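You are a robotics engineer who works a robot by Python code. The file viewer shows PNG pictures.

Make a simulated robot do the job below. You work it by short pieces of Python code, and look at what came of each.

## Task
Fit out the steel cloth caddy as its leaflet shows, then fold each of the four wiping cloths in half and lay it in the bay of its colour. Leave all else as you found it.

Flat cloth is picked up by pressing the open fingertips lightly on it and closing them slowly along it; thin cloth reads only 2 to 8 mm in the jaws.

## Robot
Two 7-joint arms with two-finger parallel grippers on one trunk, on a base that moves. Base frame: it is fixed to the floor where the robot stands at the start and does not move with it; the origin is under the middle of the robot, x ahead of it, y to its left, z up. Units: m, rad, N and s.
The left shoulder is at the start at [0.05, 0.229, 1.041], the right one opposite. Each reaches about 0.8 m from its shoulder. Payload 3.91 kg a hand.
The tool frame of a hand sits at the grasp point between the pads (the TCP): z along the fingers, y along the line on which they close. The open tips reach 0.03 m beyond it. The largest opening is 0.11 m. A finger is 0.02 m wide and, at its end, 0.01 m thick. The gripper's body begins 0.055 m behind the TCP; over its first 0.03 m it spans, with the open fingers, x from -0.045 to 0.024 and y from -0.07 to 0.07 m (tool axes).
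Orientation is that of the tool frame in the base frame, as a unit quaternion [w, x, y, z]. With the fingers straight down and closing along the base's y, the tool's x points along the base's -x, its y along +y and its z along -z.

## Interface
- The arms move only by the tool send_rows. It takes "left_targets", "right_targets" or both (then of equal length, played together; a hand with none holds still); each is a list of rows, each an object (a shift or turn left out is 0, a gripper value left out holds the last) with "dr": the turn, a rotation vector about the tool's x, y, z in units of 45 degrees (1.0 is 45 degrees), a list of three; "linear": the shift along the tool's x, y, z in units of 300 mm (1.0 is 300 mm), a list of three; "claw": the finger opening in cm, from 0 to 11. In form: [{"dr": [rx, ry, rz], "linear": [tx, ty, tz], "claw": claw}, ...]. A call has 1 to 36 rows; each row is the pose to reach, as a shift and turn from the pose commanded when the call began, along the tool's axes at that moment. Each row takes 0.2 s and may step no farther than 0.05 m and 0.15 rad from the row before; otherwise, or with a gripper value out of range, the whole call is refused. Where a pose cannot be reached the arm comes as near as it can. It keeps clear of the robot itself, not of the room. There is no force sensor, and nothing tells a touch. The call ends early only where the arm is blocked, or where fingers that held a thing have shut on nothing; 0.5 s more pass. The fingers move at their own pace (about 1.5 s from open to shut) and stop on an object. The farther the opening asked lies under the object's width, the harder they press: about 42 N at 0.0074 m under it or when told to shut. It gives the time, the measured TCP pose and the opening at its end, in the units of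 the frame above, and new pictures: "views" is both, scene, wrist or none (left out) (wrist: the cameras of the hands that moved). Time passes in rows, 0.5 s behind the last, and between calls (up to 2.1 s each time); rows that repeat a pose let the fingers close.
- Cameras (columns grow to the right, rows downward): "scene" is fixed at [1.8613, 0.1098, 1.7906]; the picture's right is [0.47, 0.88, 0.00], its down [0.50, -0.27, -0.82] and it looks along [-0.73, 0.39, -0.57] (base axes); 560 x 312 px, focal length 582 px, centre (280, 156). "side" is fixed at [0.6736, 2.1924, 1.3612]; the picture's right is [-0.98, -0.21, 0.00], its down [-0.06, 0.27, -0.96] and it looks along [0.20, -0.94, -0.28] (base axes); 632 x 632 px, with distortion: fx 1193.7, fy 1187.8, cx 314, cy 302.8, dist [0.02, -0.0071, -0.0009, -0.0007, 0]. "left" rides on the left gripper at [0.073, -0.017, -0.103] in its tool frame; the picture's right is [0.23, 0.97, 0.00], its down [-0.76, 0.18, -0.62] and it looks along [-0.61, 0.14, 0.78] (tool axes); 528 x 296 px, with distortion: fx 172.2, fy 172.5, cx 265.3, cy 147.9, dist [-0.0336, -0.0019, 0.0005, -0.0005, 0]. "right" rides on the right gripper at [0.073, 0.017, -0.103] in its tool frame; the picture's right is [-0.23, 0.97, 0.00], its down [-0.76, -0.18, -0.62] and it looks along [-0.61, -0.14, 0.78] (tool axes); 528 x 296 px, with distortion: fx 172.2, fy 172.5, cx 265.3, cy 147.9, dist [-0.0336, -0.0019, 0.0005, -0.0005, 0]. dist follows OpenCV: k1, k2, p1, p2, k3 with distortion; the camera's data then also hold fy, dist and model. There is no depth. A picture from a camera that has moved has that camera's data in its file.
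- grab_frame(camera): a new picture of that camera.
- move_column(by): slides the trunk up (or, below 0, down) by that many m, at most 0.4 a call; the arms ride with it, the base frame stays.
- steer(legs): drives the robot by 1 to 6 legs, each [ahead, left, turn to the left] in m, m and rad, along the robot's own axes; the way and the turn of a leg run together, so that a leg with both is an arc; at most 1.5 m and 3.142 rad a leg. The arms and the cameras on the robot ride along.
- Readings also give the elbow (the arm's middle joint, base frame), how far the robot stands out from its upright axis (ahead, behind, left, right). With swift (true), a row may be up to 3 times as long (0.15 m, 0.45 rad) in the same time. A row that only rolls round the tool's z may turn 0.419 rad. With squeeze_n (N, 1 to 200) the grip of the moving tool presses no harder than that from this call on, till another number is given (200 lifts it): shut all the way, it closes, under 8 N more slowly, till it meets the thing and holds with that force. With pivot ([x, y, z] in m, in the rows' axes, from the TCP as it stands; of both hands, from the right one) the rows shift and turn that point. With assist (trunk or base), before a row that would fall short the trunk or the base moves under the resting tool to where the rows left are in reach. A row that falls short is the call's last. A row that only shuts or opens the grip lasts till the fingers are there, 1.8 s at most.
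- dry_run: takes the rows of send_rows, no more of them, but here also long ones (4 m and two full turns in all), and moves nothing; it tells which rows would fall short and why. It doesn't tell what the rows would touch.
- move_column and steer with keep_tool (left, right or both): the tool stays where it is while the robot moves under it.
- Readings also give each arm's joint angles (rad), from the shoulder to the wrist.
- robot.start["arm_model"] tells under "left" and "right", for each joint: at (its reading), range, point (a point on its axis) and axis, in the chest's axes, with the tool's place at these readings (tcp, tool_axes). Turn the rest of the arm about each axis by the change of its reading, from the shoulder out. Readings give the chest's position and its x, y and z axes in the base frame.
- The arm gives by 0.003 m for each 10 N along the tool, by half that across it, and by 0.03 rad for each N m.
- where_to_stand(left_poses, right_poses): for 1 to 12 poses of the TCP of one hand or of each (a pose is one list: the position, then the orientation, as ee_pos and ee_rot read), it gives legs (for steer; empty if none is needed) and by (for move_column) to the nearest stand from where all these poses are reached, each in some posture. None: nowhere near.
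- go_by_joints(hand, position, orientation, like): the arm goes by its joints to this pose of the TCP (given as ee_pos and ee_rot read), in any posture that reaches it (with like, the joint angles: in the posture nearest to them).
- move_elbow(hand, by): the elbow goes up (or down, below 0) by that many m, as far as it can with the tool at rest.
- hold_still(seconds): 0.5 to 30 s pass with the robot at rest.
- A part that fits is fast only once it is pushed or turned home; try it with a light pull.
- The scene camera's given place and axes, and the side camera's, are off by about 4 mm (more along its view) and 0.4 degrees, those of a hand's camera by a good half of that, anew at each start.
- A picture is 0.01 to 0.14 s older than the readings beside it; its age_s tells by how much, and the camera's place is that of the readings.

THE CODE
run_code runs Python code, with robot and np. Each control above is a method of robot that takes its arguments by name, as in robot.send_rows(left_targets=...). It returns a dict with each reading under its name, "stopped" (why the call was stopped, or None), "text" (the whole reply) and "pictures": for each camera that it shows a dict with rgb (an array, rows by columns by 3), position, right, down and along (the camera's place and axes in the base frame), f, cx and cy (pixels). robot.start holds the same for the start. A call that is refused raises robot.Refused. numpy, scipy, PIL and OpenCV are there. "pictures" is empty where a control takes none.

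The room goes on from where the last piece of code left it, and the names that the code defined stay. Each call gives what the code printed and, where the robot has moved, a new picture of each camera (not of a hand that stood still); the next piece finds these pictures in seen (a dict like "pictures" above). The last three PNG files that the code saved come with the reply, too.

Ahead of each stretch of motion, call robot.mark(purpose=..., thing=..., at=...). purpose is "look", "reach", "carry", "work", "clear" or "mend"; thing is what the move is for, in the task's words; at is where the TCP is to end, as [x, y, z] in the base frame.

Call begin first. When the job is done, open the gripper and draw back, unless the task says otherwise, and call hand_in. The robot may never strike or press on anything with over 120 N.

Request:
begin()

```text
The code runs in /workdir/runs/start0.
t: 0.0
left_ee_pos: [0.301, 0.4322, 1.1197]
left_ee_rot: [-0.002, 0.0, 1.0, -0.001]
left_gripper_width: 0.11
left_joint angles: [0.291, 2.33, -0.017, 1.752, 2.358, -1.726, 0.12]
left_elbow: [0.0081, 0.454, 1.2509]
right_ee_pos: [0.4135, 0.0602, 1.0801]
right_ee_rot: [0.003, 0.002, 1.0, 0.004]
right_gripper_width: 0.11
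right_joint angles: [2.197, 0.024, -1.662, 1.258, 2.187, -1.688, 1.25]
right_elbow: [0.3021, -0.2169, 1.2211]
trunk travel left (down, up): [-0.261, 0.242]
robot x, y, heading: [0.0011, -0.0015, 0.001]
stands out: [0.46, 0.3, 0.52, 0.3]
chest position: [0.0001, 0.0001, 1.0405]
chest axes: [[1.0, 0.0, 0.0], [0.0, 1.0, 0.0], [0.0, 0.0, 1.0]]
at 0 s; pictures: scene, right, left, side
```

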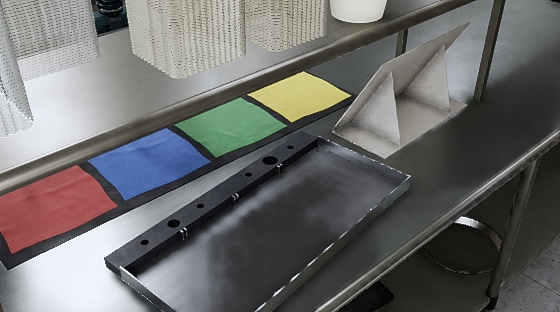

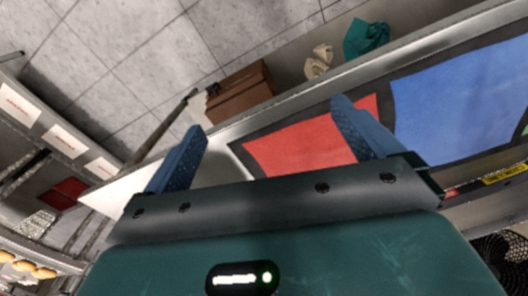

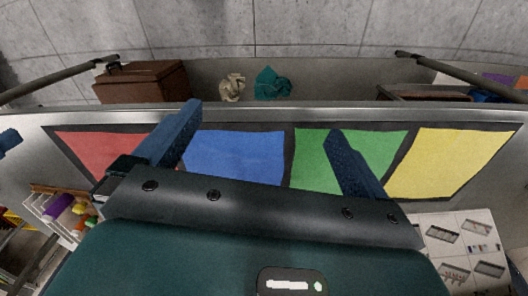

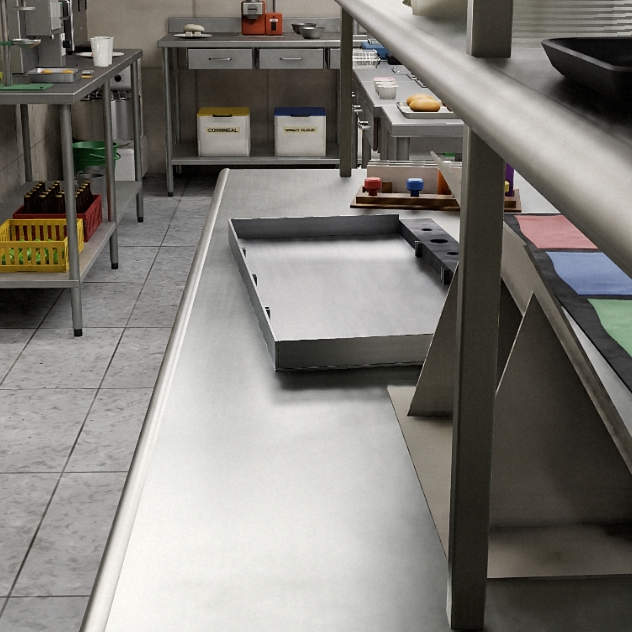

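```python
import numpy as np, cv2, json
from PIL import Image
S=robot.start
print(S.keys())
for k,v in S['pictures'].items():
    print(k,{a:(b if a!='rgb' else b.shape) for a,b in v.items()})
print(S['text'])
print(json.dumps(S['arm_model'],default=lambda o:o.tolist()))
def save(name,img,scale=1,crop=None):
    if crop: img=img[crop[1]:crop[3],crop[0]:crop[2]]
    im=cv2.resize(np.asarray(img),None,fx=scale,fy=scale,interpolation=cv2.INTER_CUBIC)
    Image.fromarray(im).save(name)
save('a.png',S['pictures']['scene']['rgb'],3)
save('b.png',S['pictures']['left']['rgb'],3)
save('c.png',S['pictures']['side']['rgb'],4,(300,120,632,400))
```

```text
dict_keys(['stopped', 'text', 't', 'left_ee_pos', 'left_ee_rot', 'left_gripper_width', 'left_joint angles', 'left_elbow', 'right_ee_pos', 'right_ee_rot', 'right_gripper_width', 'right_joint angles', 'right_elbow', 'trunk travel left (down, up)', 'robot x, y, heading', 'stands out', 'chest position', 'chest axes', 'pictures', 'arm_model'])
scene {'position': array([1.8613, 0.1098, 1.7906]), 'right': array([0.4727, 0.8812, 0.    ]), 'down': array([ 0.4982, -0.2672, -0.8248]), 'along': array([-0.7269,  0.3899, -0.5654]), 'f': 582.2, 'cx': 280.0, 'cy': 156.0, 'age_s': 0.049, 'rgb': (312, 560, 3)}
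right {'position': array([0.3393, 0.0772, 1.1822]), 'right': array([0.2297, 0.9732, 0.007 ]), 'down': array([ 0.758 , -0.1834,  0.6259]), 'along': array([ 0.6105, -0.1385, -0.7798]), 'f': 172.2, 'cx': 265.3, 'cy': 147.9, 'fy': 172.5, 'dist': array([-0.0336, -0.0019,  0.0005, -0.0005,  0.    ]), 'model': 'radial', 'age_s': 0.021, 'rgb': (296, 528, 3)}
left {'position': array([0.2282, 0.4153, 1.2231]), 'right': array([-2.285e-01,  9.736e-01, -5.000e-04]), 'down': array([0.7638, 0.1796, 0.62  ]), 'along': array([ 0.6037,  0.1412, -0.7846]), 'f': 172.2, 'cx': 265.3, 'cy': 147.9, 'fy': 172.5, 'dist': array([-0.0336, -0.0019,  0.0005, -0.0005,  0.    ]), 'model': 'radial', 'age_s': 0.022, 'rgb': (296, 528, 3)}
side {'position': array([0.6736, 2.1924, 1.3612]), 'right': array([-0.9779, -0.2089,  0.    ]), 'down': array([-0.0586,  0.2745, -0.9598]), 'along': array([ 0.2005, -0.9386, -0.2807]), 'f': 1193.7, 'cx': 314.0, 'cy': 302.8, 'fy': 1187.8, 'dist': array([ 0.02  , -0.0071, -0.0009, -0.0007,  0.    ]), 'model': 'radial', 'age_s': 0.028, 'rgb': (632, 632, 3)}
t: 0.0
left_ee_pos: [0.301, 0.4322, 1.1197]
left_ee_rot: [-0.002, 0.0, 1.0, -0.001]
left_gripper_width: 0.11
left_joint angles: [0.291, 2.33, -0.017, 1.752, 2.358, -1.726, 0.12]
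left_elbow: [0.0081, 0.454, 1.2509]
right_ee_pos: [0.4135, 0.0602, 1.0801]
right_ee_rot: [0.003, 0.002, 1.0, 0.004]
right_gripper_width: 0.11
right_joint angles: [2.197, 0.024, -1.662, 1.258, 2.187, -1.688, 1.25]
right_elbow: [0.3021, -0.2169, 1.2211]
trunk travel left (down, up): [-0.261, 0.242]
robot x, y, heading: [0.0011, -0.0015, 0.001]
stands out: [0.46, 0.3, 0.52, 0.3]
chest position: [0.0001, 0.0001, 1.0405]
chest axes: [[1.0, 0.0, 0.0], [0.0, 1.0, 0.0], [0.0, 0.0, 1.0]]
{"left": {"at": [0.29199, 2.33089, -0.01763, 1.75283, 2.35759, -1.72648, 0.12113], "range": [[-1.15192, 2.96706], [-0.40143, 2.56563], [-2.56563, 2.56563], [0.03491, 2.51327], [-2.86234, 2.86234], [-2.00713, 2.00713], [-3.00197, 3.00197]], "point": [[0.05, 0.1646, 0.0], [0.05, 0.229, 0.0], [0.0316, 0.2964, 0.0614], [0.0077, 0.4539, 0.21], [0.1015, 0.4568, 0.2386], [0.3017, 0.4325, 0.2695], [0.3015, 0.4324, 0.2145]], "axis": [[0.0, -1.0, 0.0], [0.9577, 0.0, 0.2879], [0.1983, -0.7248, -0.6598], [0.1917, 0.6888, -0.6991], [-0.9812, 0.1192, -0.1516], [-0.1209, -0.9927, 0.0017], [0.0037, 0.0013, 1.0]], "slides": [false, false, false, false, false, false, false], "tcp": [0.301, 0.4322, 0.0795], "tool_axes": [[-1.0, 0.0001, 0.0037], [0.0001, 1.0, -0.0013], [-0.0037, -0.0013, -1.0]]}, "right": {"at": [2.19807, 0.02409, -1.66086, 1.25908, 2.1876, -1.68773, 1.24913], "range": [[-1.15192, 2.96706], [-0.40143, 2.56563], [-2.56563, 2.56563], [0.03491, 2.51327], [-2.86234, 2.86234], [-2.00713, 2.00713], [-3.00197, 3.00197]], "point": [[0.05, -0.1646, 0.0], [0.05, -0.229, 0.0], [0.1253, -0.2312, 0.0546], [0.3024, -0.2165, 0.1807], [0.3477, -0.1328, 0.2042], [0.4124, 0.059, 0.2295], [0.4127, 0.0593, 0.1745]], "axis": [[0.0, -1.0, 0.0], [0.5869, 0.0, -0.8096], [0.8094, -0.0241, 0.5868], [-0.5828, 0.0899, 0.8076],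 [0.317, 0.9403, 0.1241], [0.9475, -0.3198, 0.0031], [0.0054, 0.0061, -1.0]], "slides": [false, false, false, false, false, false, false], "tcp": [0.4134, 0.0601, 0.0395], "tool_axes": [[-1.0, 0.0039, -0.0053], [0.0039, 1.0, 0.0061], [0.0054, 0.0061, -1.0]]}}
at 0 s; pictures: a.png, b.png, c.png
```

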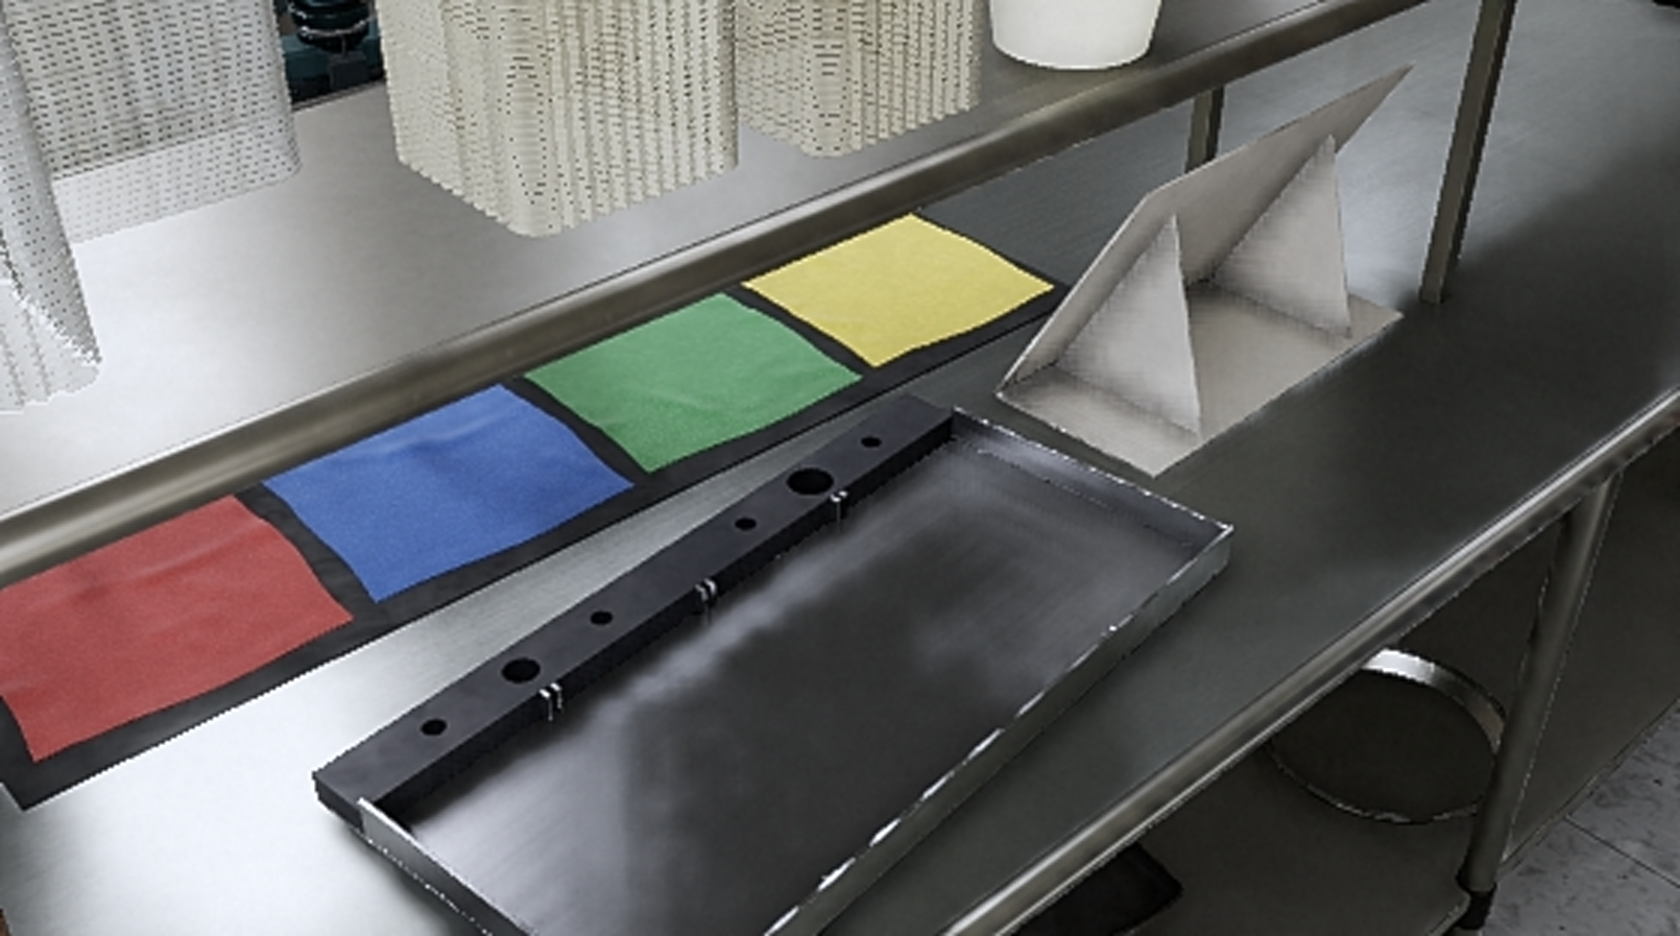

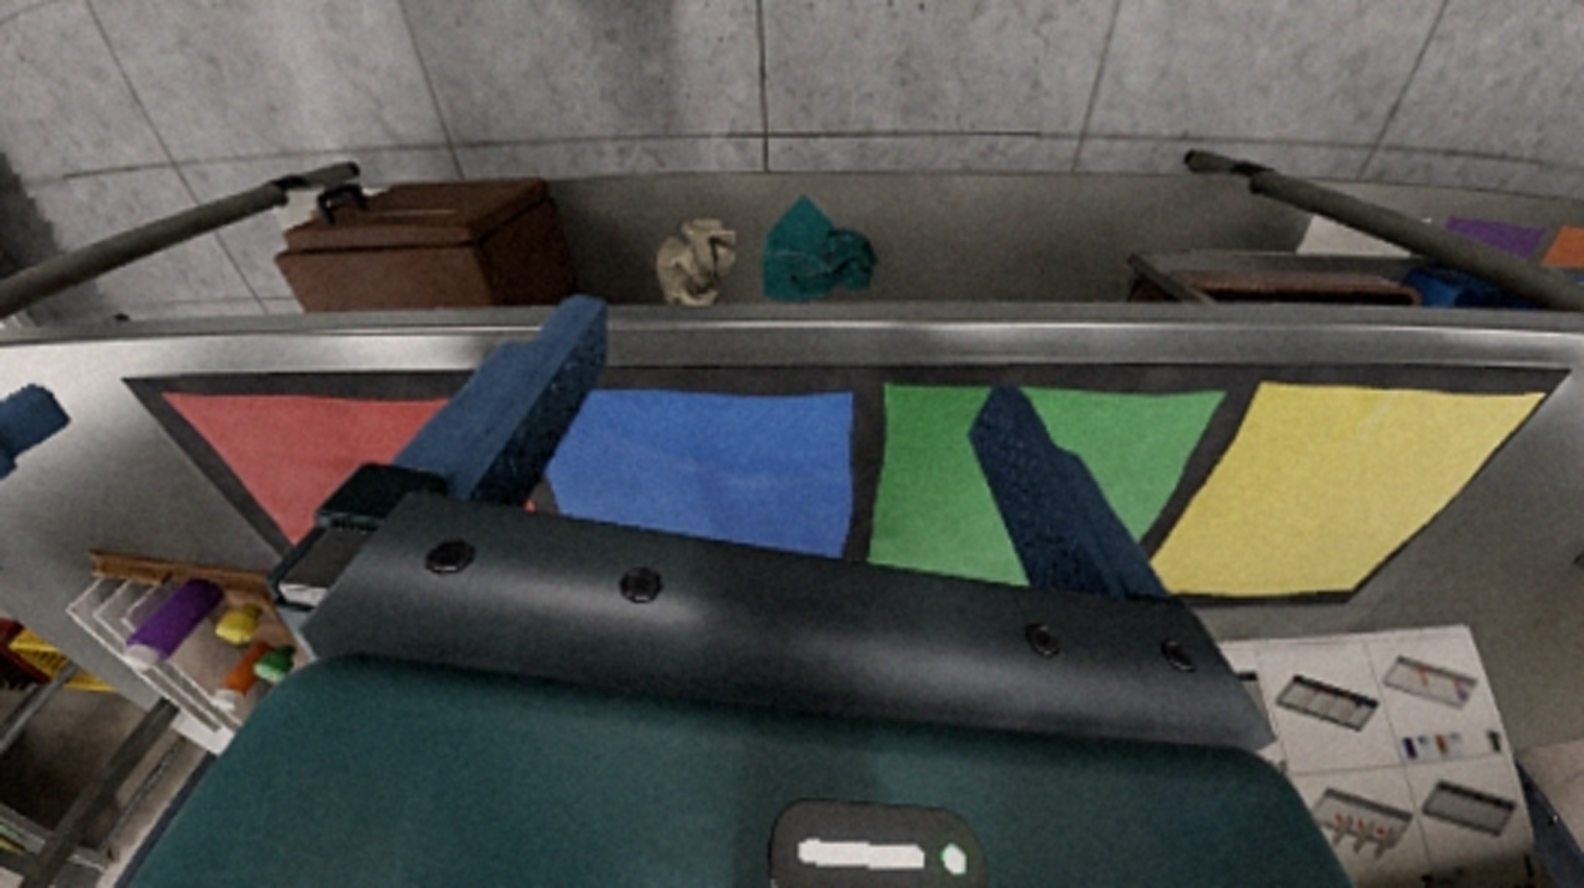

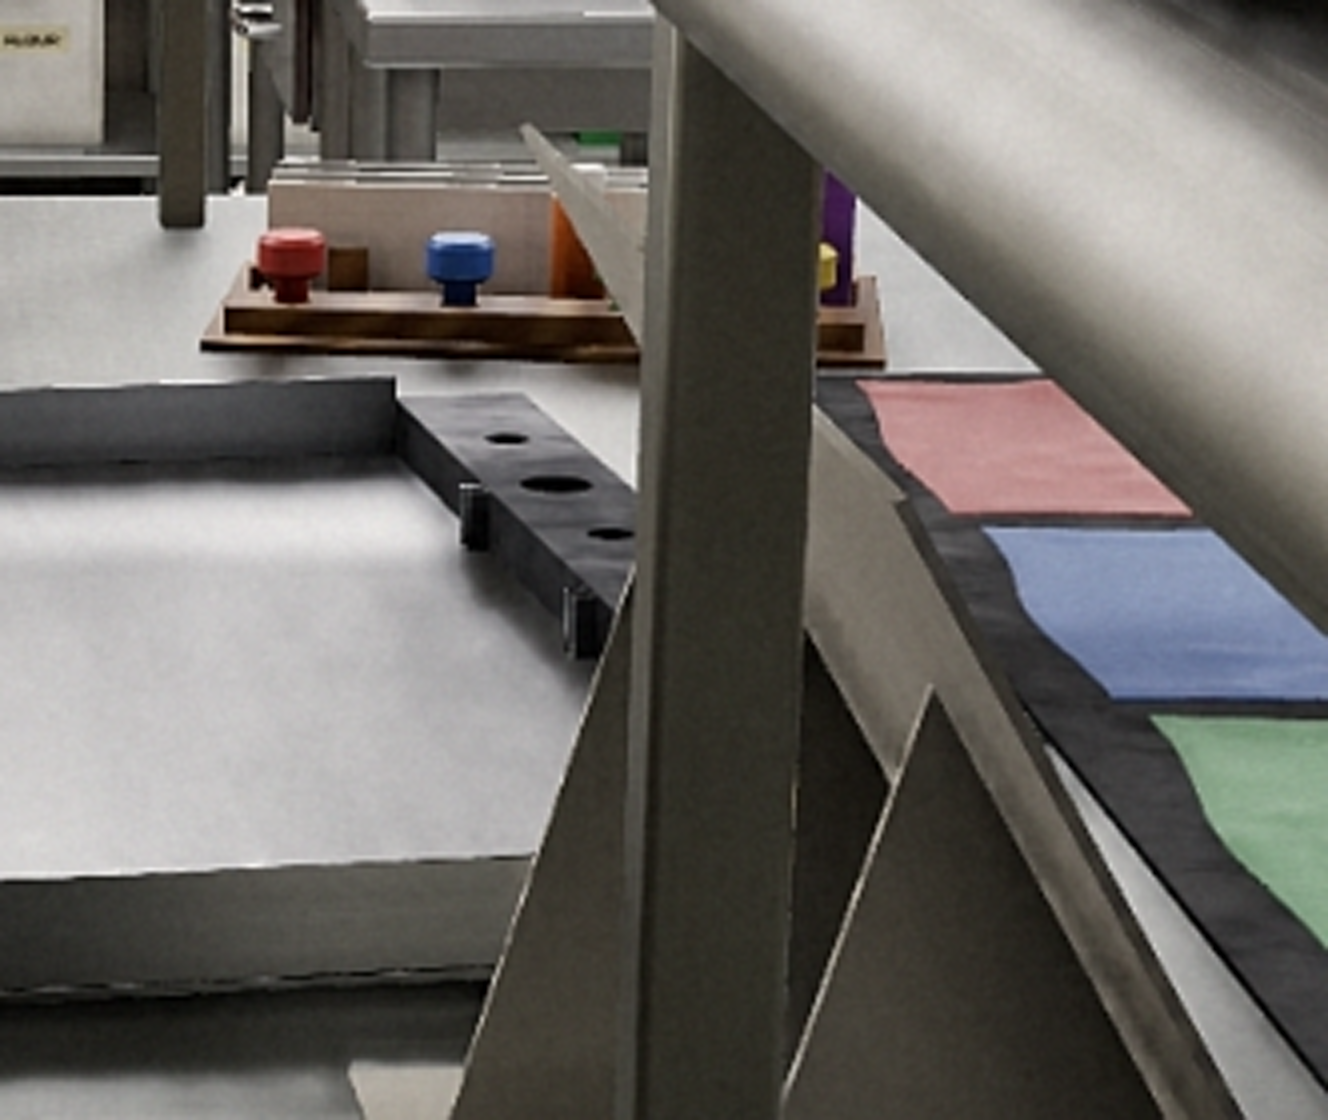

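```python
from scipy.spatial.transform import Rotation as Rot
from scipy.optimize import least_squares
def Kd(c):
    K=np.array([[c['f'],0,c['cx']],[0,c.get('fy',c['f']),c['cy']],[0,0,1.]]);d=np.array(c.get('dist',np.zeros(5)),float);return K,d
def Rc(c): return np.array([c['right'],c['down'],c['along']],float)
def ray(c,uv):
    K,d=Kd(c)
    p=cv2.undistortPointsIter(np.array(uv,float).reshape(1,1,2),K,d,None,None,(cv2.TERM_CRITERIA_COUNT|cv2.TERM_CRITERIA_EPS,100,1e-10)).ravel()
    v=Rc(c).T@np.array([p[0],p[1],1.]);return np.array(c['position'],float),v/np.linalg.norm(v)
def proj(c,P):
    K,d=Kd(c);P=np.atleast_2d(np.array(P,float))
    X=(P-np.array(c['position']))@Rc(c).T
    x=X[:,0]/X[:,2];y=X[:,1]/X[:,2];r2=x*x+y*y
    k=1+d[0]*r2+d[1]*r2**2+d[4]*r2**3
    xd=x*k+2*d[2]*x*y+d[3]*(r2+2*x*x);yd=y*k+d[2]*(r2+2*y*y)+2*d[3]*x*y
    return np.stack([K[0,0]*xd+K[0,2],K[1,1]*yd+K[1,2]],1)
def onz(c,uv,z):
    o,v=ray(c,uv);return o+v*(z-o[2])/v[2]
def tri(obs):
    A=np.zeros((3,3));b=np.zeros(3);R=[]
    for c,uv in obs:
        o,v=ray(c,uv);M=np.eye(3)-np.outer(v,v);A+=M;b+=M@o;R.append((o,M))
    P=np.linalg.solve(A,b)
    return P,[round(float(np.linalg.norm(M@(P-o))),4) for o,M in R]
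def zoom(name,c,crop,scale,grid=10,gamma=1.0):
    img=c['rgb'] if isinstance(c,dict) else c
    x0,y0,x1,y1=crop
    im=img[y0:y1,x0:x1]
    if gamma!=1: im=(255*(im/255.)**gamma).astype(np.uint8)
    im=cv2.resize(np.ascontiguousarray(im),None,fx=scale,fy=scale,interpolation=cv2.INTER_CUBIC)
    if grid:
        for x in range((x0//grid+1)*grid,x1,grid):
            X=int((x-x0+.5)*scale);cv2.line(im,(X,0),(X,8),(255,255,0),1);cv2.putText(im,str(x),(X-12,20),0,.4,(255,255,0),1)
        for y in range((y0//grid+1)*grid,y1,grid):
            Y=int((y-y0+.5)*scale);cv2.line(im,(0,Y),(8,Y),(255,255,0),1);cv2.putText(im,str(y),(10,Y+4),0,.4,(255,255,0),1)
    Image.fromarray(im).save(name)
np.set_printoptions(precision=4,suppress=True,linewidth=150)
P0=S['pictures'];sc,sd,L0,R0=P0['scene'],P0['side'],P0['left'],P0['right']
u=lambda x,y,s=3,o=(0,0):((x+.5)/s-.5+o[0],(y+.5)/s-.5+o[1])
print('green near-left',tri([(sc,u(725,292)),(L0,u(1226,392))]))
print('yellow near',tri([(sc,u(910,213)),(L0,u(1545,394))]))
print('yellow near-r',tri([(sc,u(741,287)),(L0,u(1261,382))]))
print('green nr',tri([(sc,u(525,376)),(L0,u(885,383))]))
print('green fr',tri([(sc,u(648,472)),(L0,u(868,562)),(sd,u(1150,716,4,(300,120)))]))
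print('blue fl',tri([(sc,u(633,485)),(L0,u(842,556)),(sd,u(1112,697,4,(300,120)))]))
print('blue fr',tri([(sc,u(377,601)),(sd,u(982,527,4,(300,120)))]))
print('red fl',tri([(sc,u(352,621)),(sd,u(950,512,4,(300,120)))]))
print('red fr',tri([(sc,u(35,761)),(sd,u(857,380,4,(300,120)))]))
print('hole1',tri([(sc,u(433,727)),(sd,u(507,438,4,(300,120)))]))
print('hole2',tri([(sc,u(520,669)),(sd,u(556,483,4,(300,120)))]))
print('hole3',tri([(sc,u(601,618)),(sd,u(610,533,4,(300,120)))]))
print('corner',tri([(sc,u(1231,526)),(sd,(275,341))]))
zoom('a.png',L0,(400,195,528,296),10)
zoom('b.png',L0,(10,170,110,270),10)
zoom('c.png',R0,(0,0,528,296),3,50)
```

```text
green near-left (array([0.3545, 0.7793, 0.8951]), [0.0027, 0.0027])
yellow near (array([0.2855, 1.0471, 0.8991]), [0.0051, 0.0051])
yellow near-r (array([0.3419, 0.8045, 0.8898]), [0.0038, 0.0038])
green nr (array([0.4129, 0.5295, 0.8894]), [0.0029, 0.0029])
green fr (array([0.6273, 0.5749, 0.8951]), [0.0036, 0.0139, 0.0142])
blue fl (array([0.6372, 0.5526, 0.8914]), [0.0017, 0.0185, 0.0187])
blue fr (array([0.7021, 0.3017, 0.9019]), [0.0035, 0.0035])
red fl (array([0.7158, 0.277 , 0.9011]), [0.0041, 0.0041])
red fr (array([0.7658, 0.0311, 0.9021]), [0.0044, 0.0044])
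hole1 (array([0.8951, 0.2912, 0.9268]), [0.0043, 0.0043])
hole2 (array([0.8661, 0.3679, 0.9275]), [0.0036, 0.0036])
hole3 (array([0.8375, 0.4442, 0.9269]), [0.0039, 0.0039])
corner (array([0.9877, 0.942 , 0.9379]), [0.002, 0.002])
at 0 s; pictures: a.png, b.png, c.png
```

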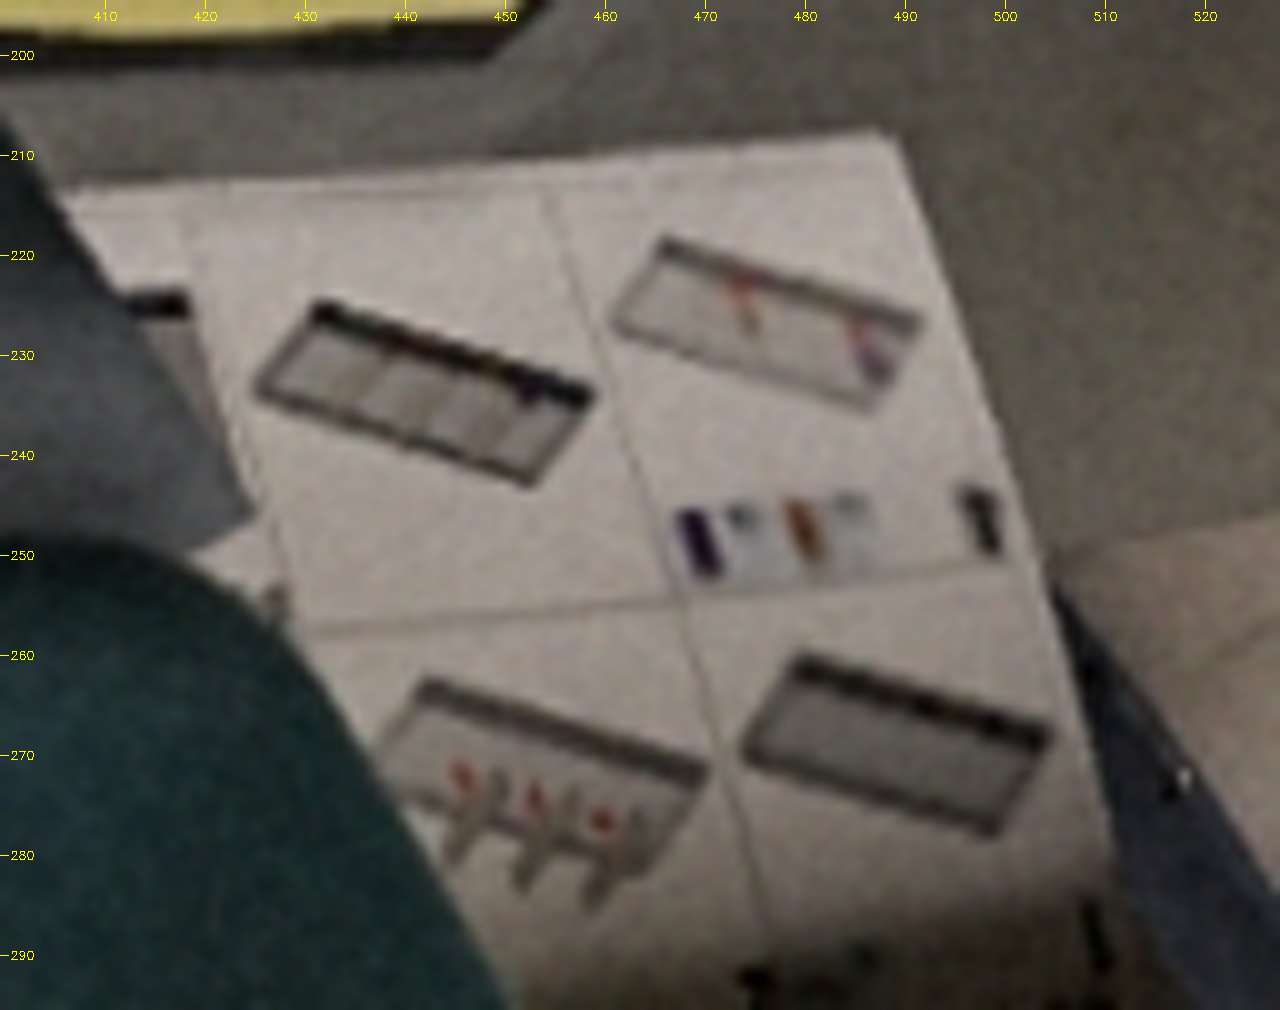

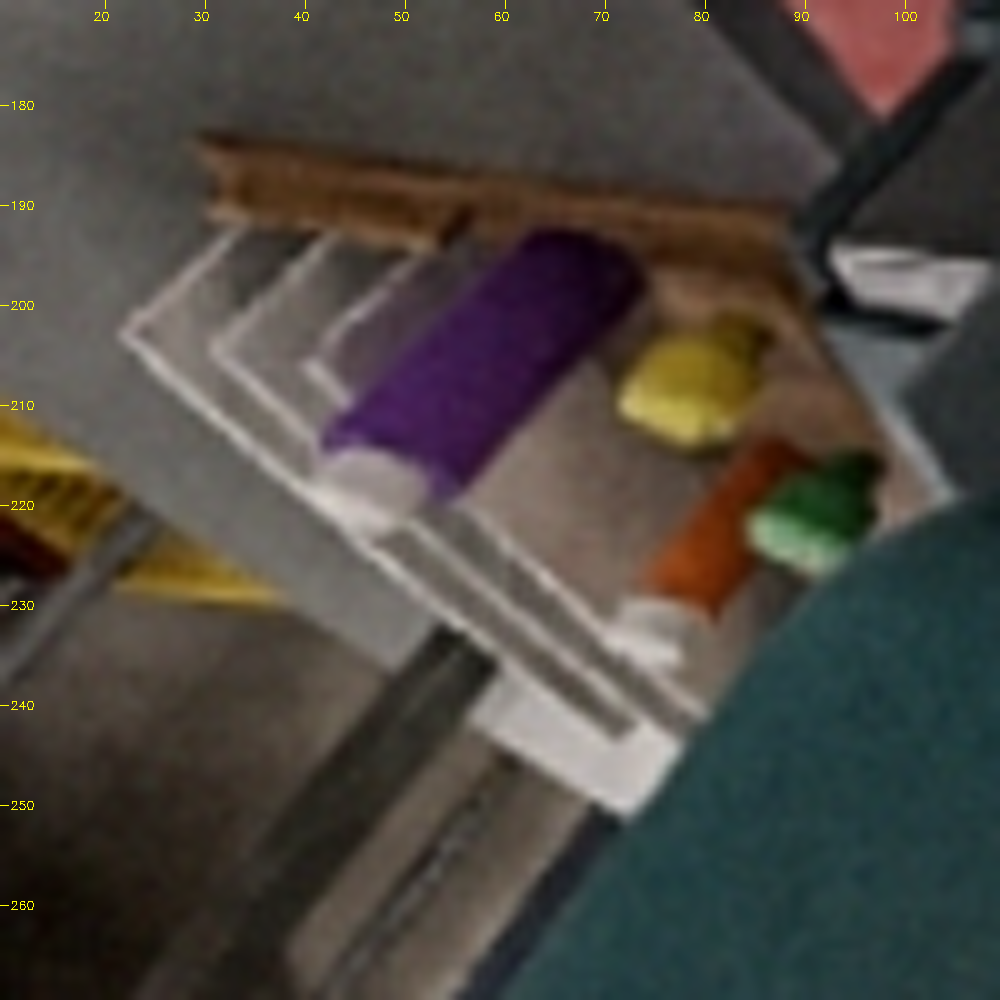

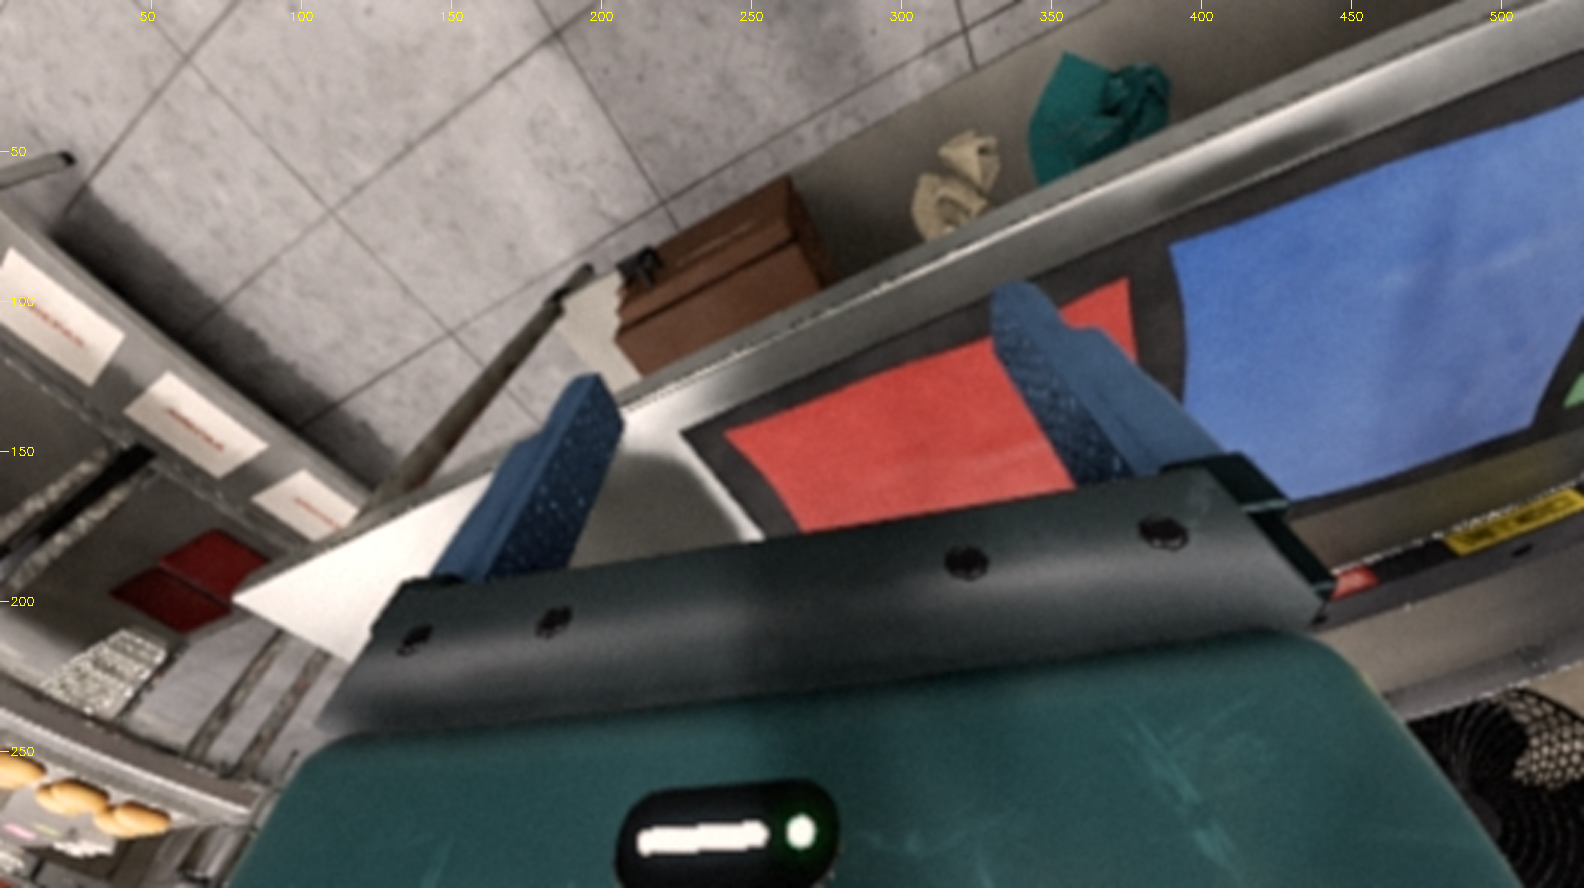

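```python
def ortho(name,c,z,xr,yr,res=0.001,frame=None,step=0.1,gamma=1.0):
    # image: up=+x, left=+y (in frame)
    xs=np.arange(xr[1],xr[0],-res);ys=np.arange(yr[1],yr[0],-res)
    X,Y=np.meshgrid(xs,ys,indexing='ij');P=np.stack([X.ravel(),Y.ravel(),np.full(X.size,z)],1)
    if frame is not None: P=frame(P)
    uv=proj(c,P);Z=(P-c['position'])@Rc(c).T
    bad=(Z[:,2]<=0.01)|(np.hypot(Z[:,0],Z[:,1])/np.maximum(Z[:,2],1e-6)>2.4)
    uv[bad]=-10
    im=cv2.remap(np.ascontiguousarray(c['rgb']),uv[:,0].reshape(X.shape).astype(np.float32),uv[:,1].reshape(X.shape).astype(np.float32),cv2.INTER_CUBIC)
    if gamma!=1: im=(255*(im/255.)**gamma).astype(np.uint8)
    raw=im.copy()
    if step:
        for x in np.arange(np.ceil(xr[0]/step)*step,xr[1],step):
            r=int(round((xr[1]-x)/res));cv2.line(im,(0,r),(12,r),(255,255,0),1);cv2.putText(im,'%.2f'%x,(14,r+4),0,.4,(255,255,0),1)
            for y in np.arange(np.ceil(yr[0]/step)*step,yr[1],step):
                q=int(round((yr[1]-y)/res));cv2.drawMarker(im,(q,r),(0,255,255),cv2.MARKER_CROSS,5,1)
        for y in np.arange(np.ceil(yr[0]/step)*step,yr[1],step):
            q=int(round((yr[1]-y)/res));cv2.line(im,(q,0),(q,12),(255,255,0),1);cv2.putText(im,'%.2f'%y,(q-14,24),0,.4,(255,255,0),1)
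    if name: Image.fromarray(im).save(name)
    return raw
ortho('a.png',sc,0.90,(0.1,1.5),(-0.6,1.6),0.0015)
ortho('b.png',sd,0.90,(0.1,1.5),(-0.6,1.6),0.0015)
ortho('c.png',L0,0.90,(0.1,1.5),(-0.6,1.6),0.0015)
# shelf far edge line
def plane(c,a,b):
    o,v=ray(c,a);_,w=ray(c,b);n=np.cross(v,w);return o,n/np.linalg.norm(n)
def line2(p1,p2):
    (o1,n1),(o2,n2)=p1,p2;d=np.cross(n1,n2);d/=np.linalg.norm(d)
    out=[]
    for y in (0,0.5,1.0):
        out.append(np.linalg.solve(np.array([n1,n2,[0,1,0]]),[n1@o1,n2@o2,y]))
    return d,np.array(out)
print(line2(plane(sc,u(0,555),u(1380,5)),plane(sd,(345,5),(632,225))))
print('post far left',tri([(sc,u(1432,302)),(sd,(466,630))]))
print('post far right',onz(sd,(345,177),0.9))
print('post near left',onz(sc,u(1200,170),0.9))
```

```text
(array([ 0.2603, -0.9653,  0.0188]), array([[1.0852, 0.    , 1.2741],
       [0.9504, 0.5   , 1.2643],
       [0.8156, 1.    , 1.2546]]))
post far left (array([0.7257, 1.4276, 0.8923]), [0.0007, 0.0007])
post far right [ 1.1405 -0.3134  0.9   ]
post near left [0.3601 1.4047 0.9   ]
at 0 s; pictures: a.png, b.png, c.png
```

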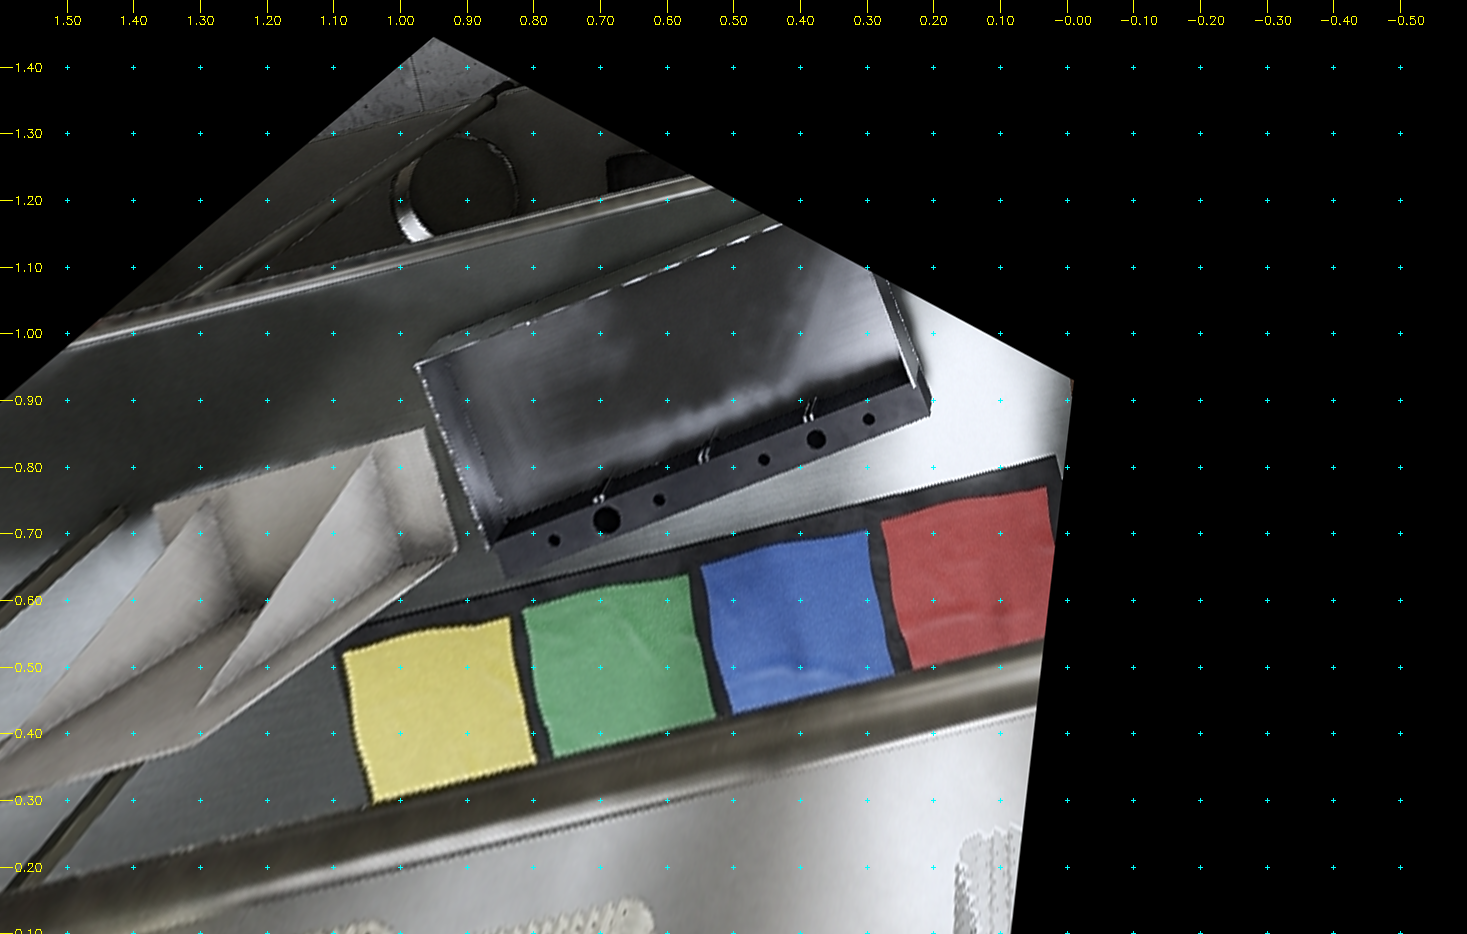

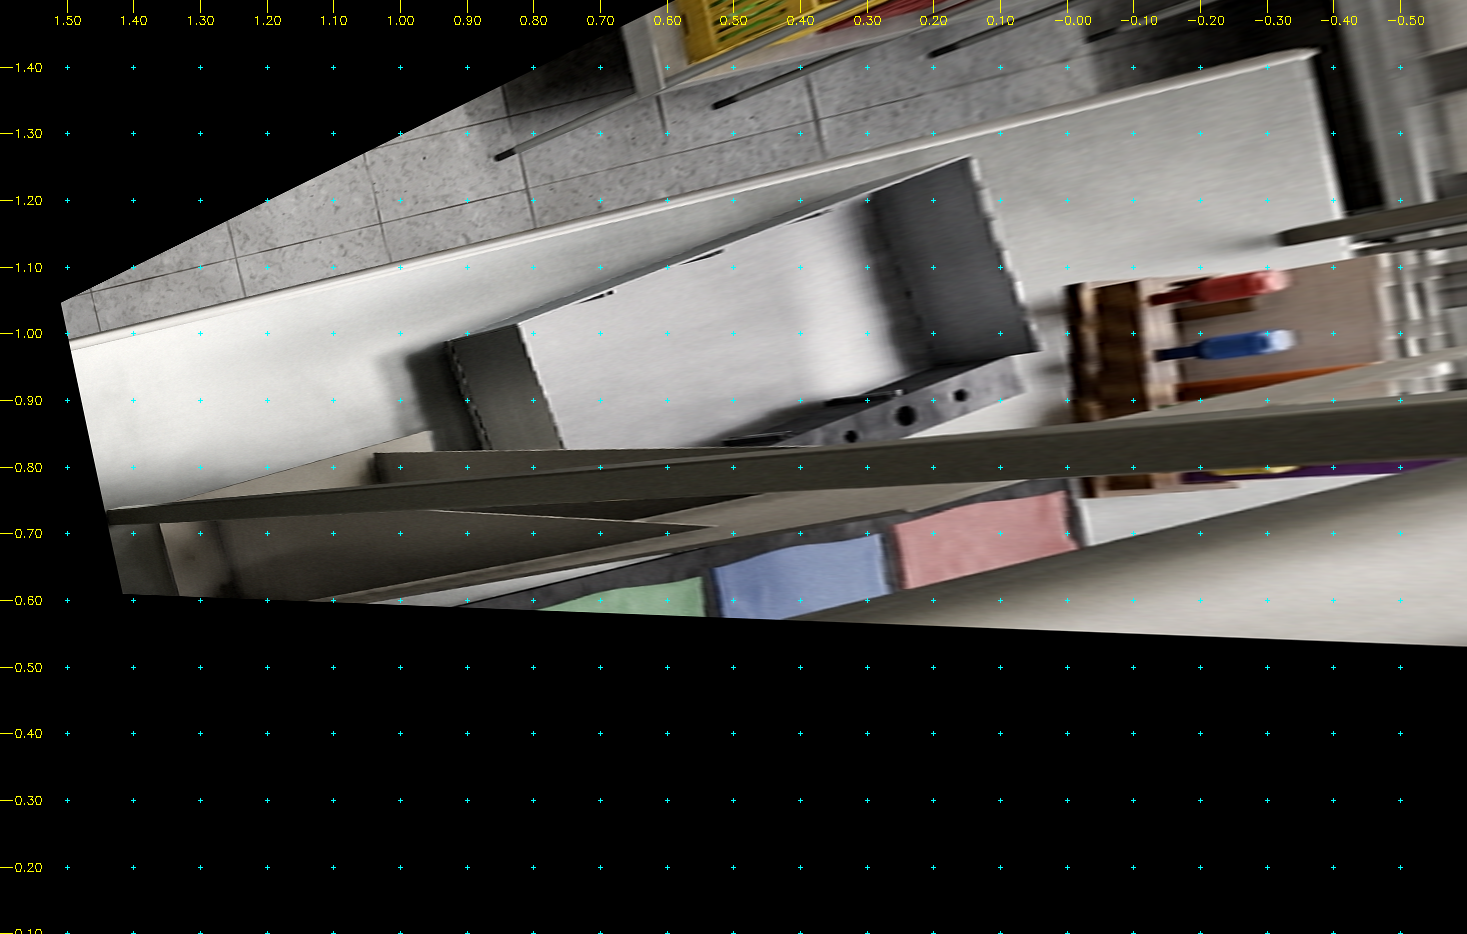

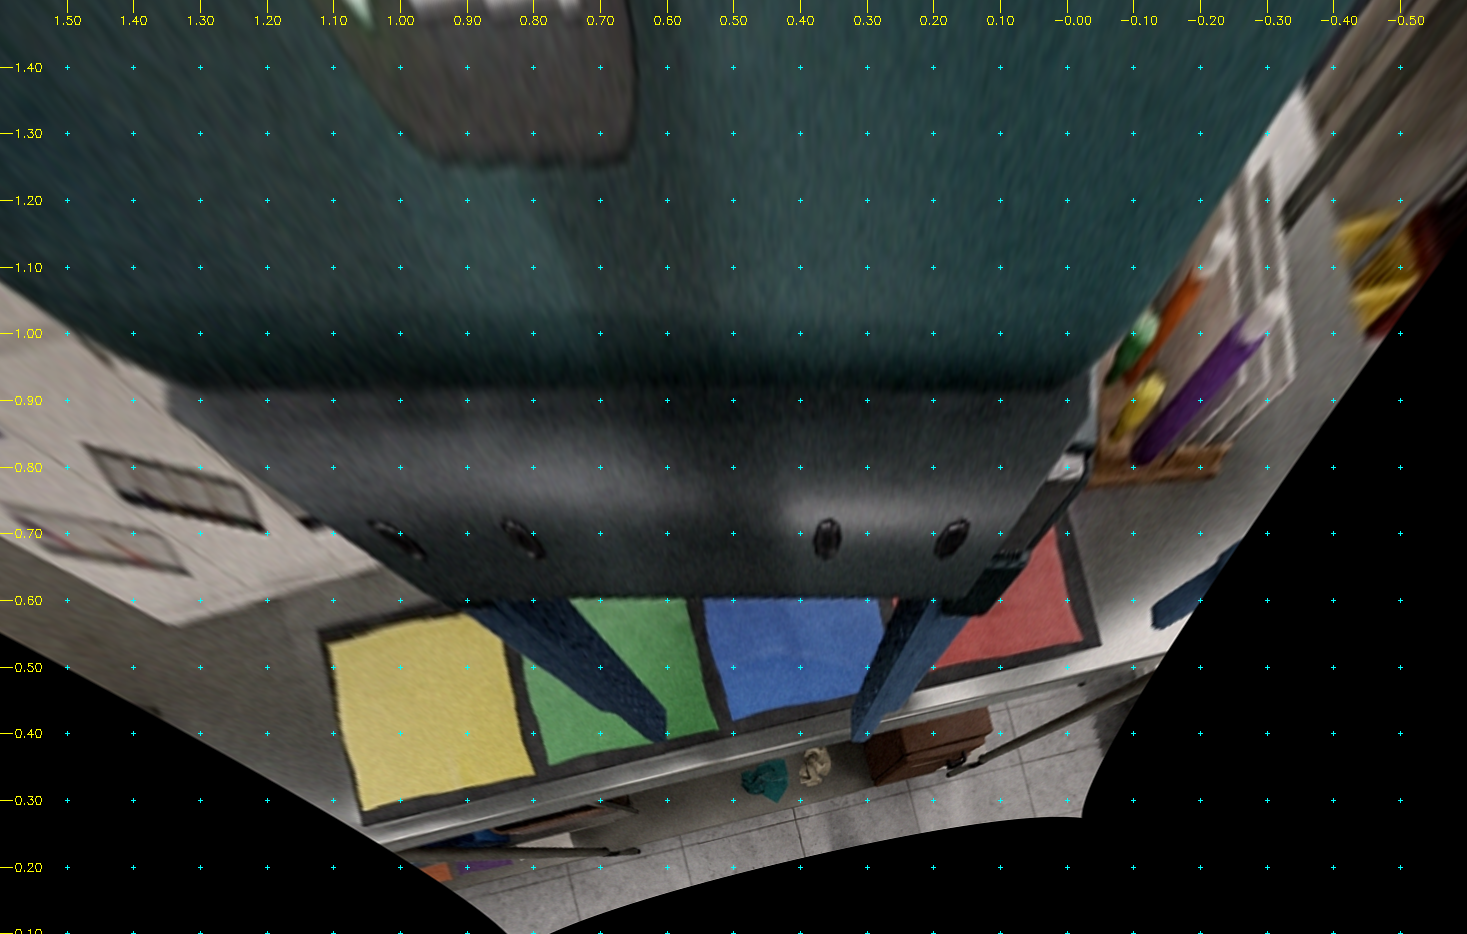

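```python
TH=np.radians(13.3)
eb=np.array([np.cos(TH),np.sin(TH),0]);ea=np.array([-np.sin(TH),np.cos(TH),0]);ez=np.array([0,0,1.])
RT=np.stack([eb,ea,ez],1)
def W(p): return np.asarray(p,float)@RT.T      # table (b,a,z) -> base
def T(p): return np.asarray(p,float)@RT
for z in (1.25,1.27,1.29):
    print(z,'near shelf edge',T(onz(sc,u(295,108),z)),T(onz(sc,u(385,82),z)),'far',T(onz(sc,u(0,555),z)),T(onz(sc,u(1380,5),z)), T(onz(sd,(345,5),z)),T(onz(sd,(632,225),z)))
print('posts',T([0.7257,1.4276,0.89]),T([1.1405,-0.3134,0.9]))
o,v=ray(sc,u(1203,150));o=T(o);v=T(v);print('near left post',o+v*(1.222-o[1])/v[1])
for p in [(150,100),(265,101),(400,102)]: print('edge L',T(onz(L0,p,0.88)))
for p in [(210,133),(350,73),(480,14)]: print('edge R',T(onz(R0,p,0.88)))
print('legs',T(onz(L0,u(350,170),0)),T(onz(L0,u(1193,158),0)),T(onz(R0,u(590,270),0)))
AM=S['arm_model']
def fk(hand,q,pts=False):
    m=AM[hand];R=np.eye(3);t=np.zeros(3);out=[]
    for i in range(7):
        p=R@np.array(m['point'][i])+t;ax=R@np.array(m['axis'][i]);ax/=np.linalg.norm(ax)
        out.append((p,ax))
        Ri=Rot.from_rotvec(ax*(q[i]-m['at'][i])).as_matrix()
        R=Ri@R;t=Ri@(t-p)+p
    p=R@np.array(m['tcp'])+t;Rt=R@np.array(m['tool_axes']).T
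    return (p,Rt,out) if pts else (p,Rt)
for h in ('left','right'):
    p,Rt,o=fk(h,[0,0,0,0,0,0,0],True);print(h,p,Rt);[print(a,b) for a,b in o]
def Rtool(tilt,yaw=0,roll=0):
    # table frame yaw; tilt forward from straight down; roll about tool z (deg)
    R0_=np.diag([-1.,1,-1])
    return (Rot.from_euler('z',TH+np.radians(yaw))*Rot.from_euler('y',-np.radians(tilt))).as_matrix()@R0_@Rot.from_euler('z',np.radians(roll)).as_matrix()
def quat(R): x,y,z,w=Rot.from_matrix(R).as_quat();return [w,x,y,z]
def mat(q): return Rot.from_quat([q[1],q[2],q[3],q[0]]).as_matrix()
for b,tilt in [(0.65,0),(0.8,0),(0.9,0),(0.9,30),(0.9,45),(1.0,0),(1.0,45),(1.0,60),(1.05,60)]:
    r=robot.where_to_stand(right_poses=[list(W([b,0.2,0.96]))+quat(Rtool(tilt))])
    print(b,tilt,r['text'] if r else None)
```

```text
1.25 near shelf edge [0.5877 0.2125 1.25  ] [0.587  0.2921 1.25  ] far [ 1.0195 -0.1718  1.25  ] [1.016  1.0482 1.25  ] [ 1.0273 -0.8462  1.25  ] [1.0133 1.4827 1.25  ]
1.27 near shelf edge [0.6339 0.1928 1.27  ] [0.6332 0.2694 1.27  ] far [ 1.0498 -0.1773  1.27  ] [1.0464 0.9976 1.27  ] [ 1.0512 -0.3382  1.27  ] [1.0397 1.5719 1.27  ]
1.29 near shelf edge [0.6801 0.173  1.29  ] [0.6794 0.2467 1.29  ] far [ 1.08   -0.1828  1.29  ] [1.0767 0.9469 1.29  ] [1.075  0.1699 1.29  ] [1.0661 1.6611 1.29  ]
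posts [1.0347 1.2224 0.89  ] [ 1.0378 -0.5674  0.9   ]
near left post [0.7193 1.222  0.9596]
edge L [0.4594 0.1075 0.88  ]
edge L [0.4637 0.3506 0.88  ]
edge L [0.4637 0.6401 0.88  ]
edge R [ 0.4772 -0.1954  0.88  ]
edge R [0.4855 0.0912 0.88  ]
edge R [0.4817 0.2918 0.88  ]
legs [ 0.5178 -0.6261  0.    ] [0.5    1.2031 0.    ] [ 0.5192 -0.6158  0.    ]
left [ 0.0498  0.2289 -0.8   ] [[-1.      0.     -0.    ]
 [ 0.      1.     -0.0002]
 [ 0.     -0.0002 -1.    ]]
[0.05   0.1646 0.    ] [ 0. -1.  0.]
[0.05  0.229 0.   ] [1. 0. 0.]
[ 0.0501  0.229  -0.093 ] [-0.0001  0.      1.    ]
[ 0.07   0.229 -0.31 ] [-0.0001 -1.      0.0001]
[ 0.0499  0.229  -0.406 ] [0.     0.0001 1.    ]
[ 0.0498  0.229  -0.61  ] [ 0.     -1.      0.0001]
[ 0.0499  0.229  -0.665 ] [0.     0.0002 1.    ]
right [ 0.05   -0.2291 -0.8   ] [[-1.      0.0001  0.    ]
 [ 0.0001  1.     -0.    ]
 [ 0.0001 -0.0001 -1.    ]]
[ 0.05   -0.1646  0.    ] [ 0. -1.  0.]
[ 0.05  -0.229  0.   ] [-1.  0.  0.]
[ 0.05  -0.229 -0.093] [ 0. -0. -1.]
[ 0.07   -0.2289 -0.31  ] [-0. -1. -0.]
[ 0.0501 -0.229  -0.406 ] [-0. -0. -1.]
[ 0.0501 -0.229  -0.61  ] [-0. -1. -0.]
[ 0.05   -0.2291 -0.665 ] [ 0. -0. -1.]
0.65 0 legs: [[0.075, 0.3, 0.0], [0.0, 0.0, 0.262]]
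by: 0.0
0.8 0 legs: [[0.15, 0.15, 0.0], [0.0, 0.0, 1.047]]
by: 0.0
0.9 0 legs: [[0.15, 0.15, 0.0], [0.0, 0.0, 1.571]]
by: 0.1
0.9 30 legs: [[0.15, 0.15, 0.0], [0.0, 0.0, 1.047]]
by: 0.0
0.9 45 legs: [[0.15, 0.15, 0.0], [0.0, 0.0, 1.047]]
by: 0.0
1.0 0 legs: None
by: None
1.0 45 legs: [[0.15, 0.15, 0.0], [0.0, 0.0, 1.571]]
by: 0.0
1.0 60 legs: [[0.15, 0.15, 0.0], [0.0, 0.0, 1.047]]
by: 0.0
1.05 60 legs: [[0.15, 0.15, 0.0], [0.0, 0.0, 1.571]]
by: 0.0
at 0 s; pictures: scene, side
```

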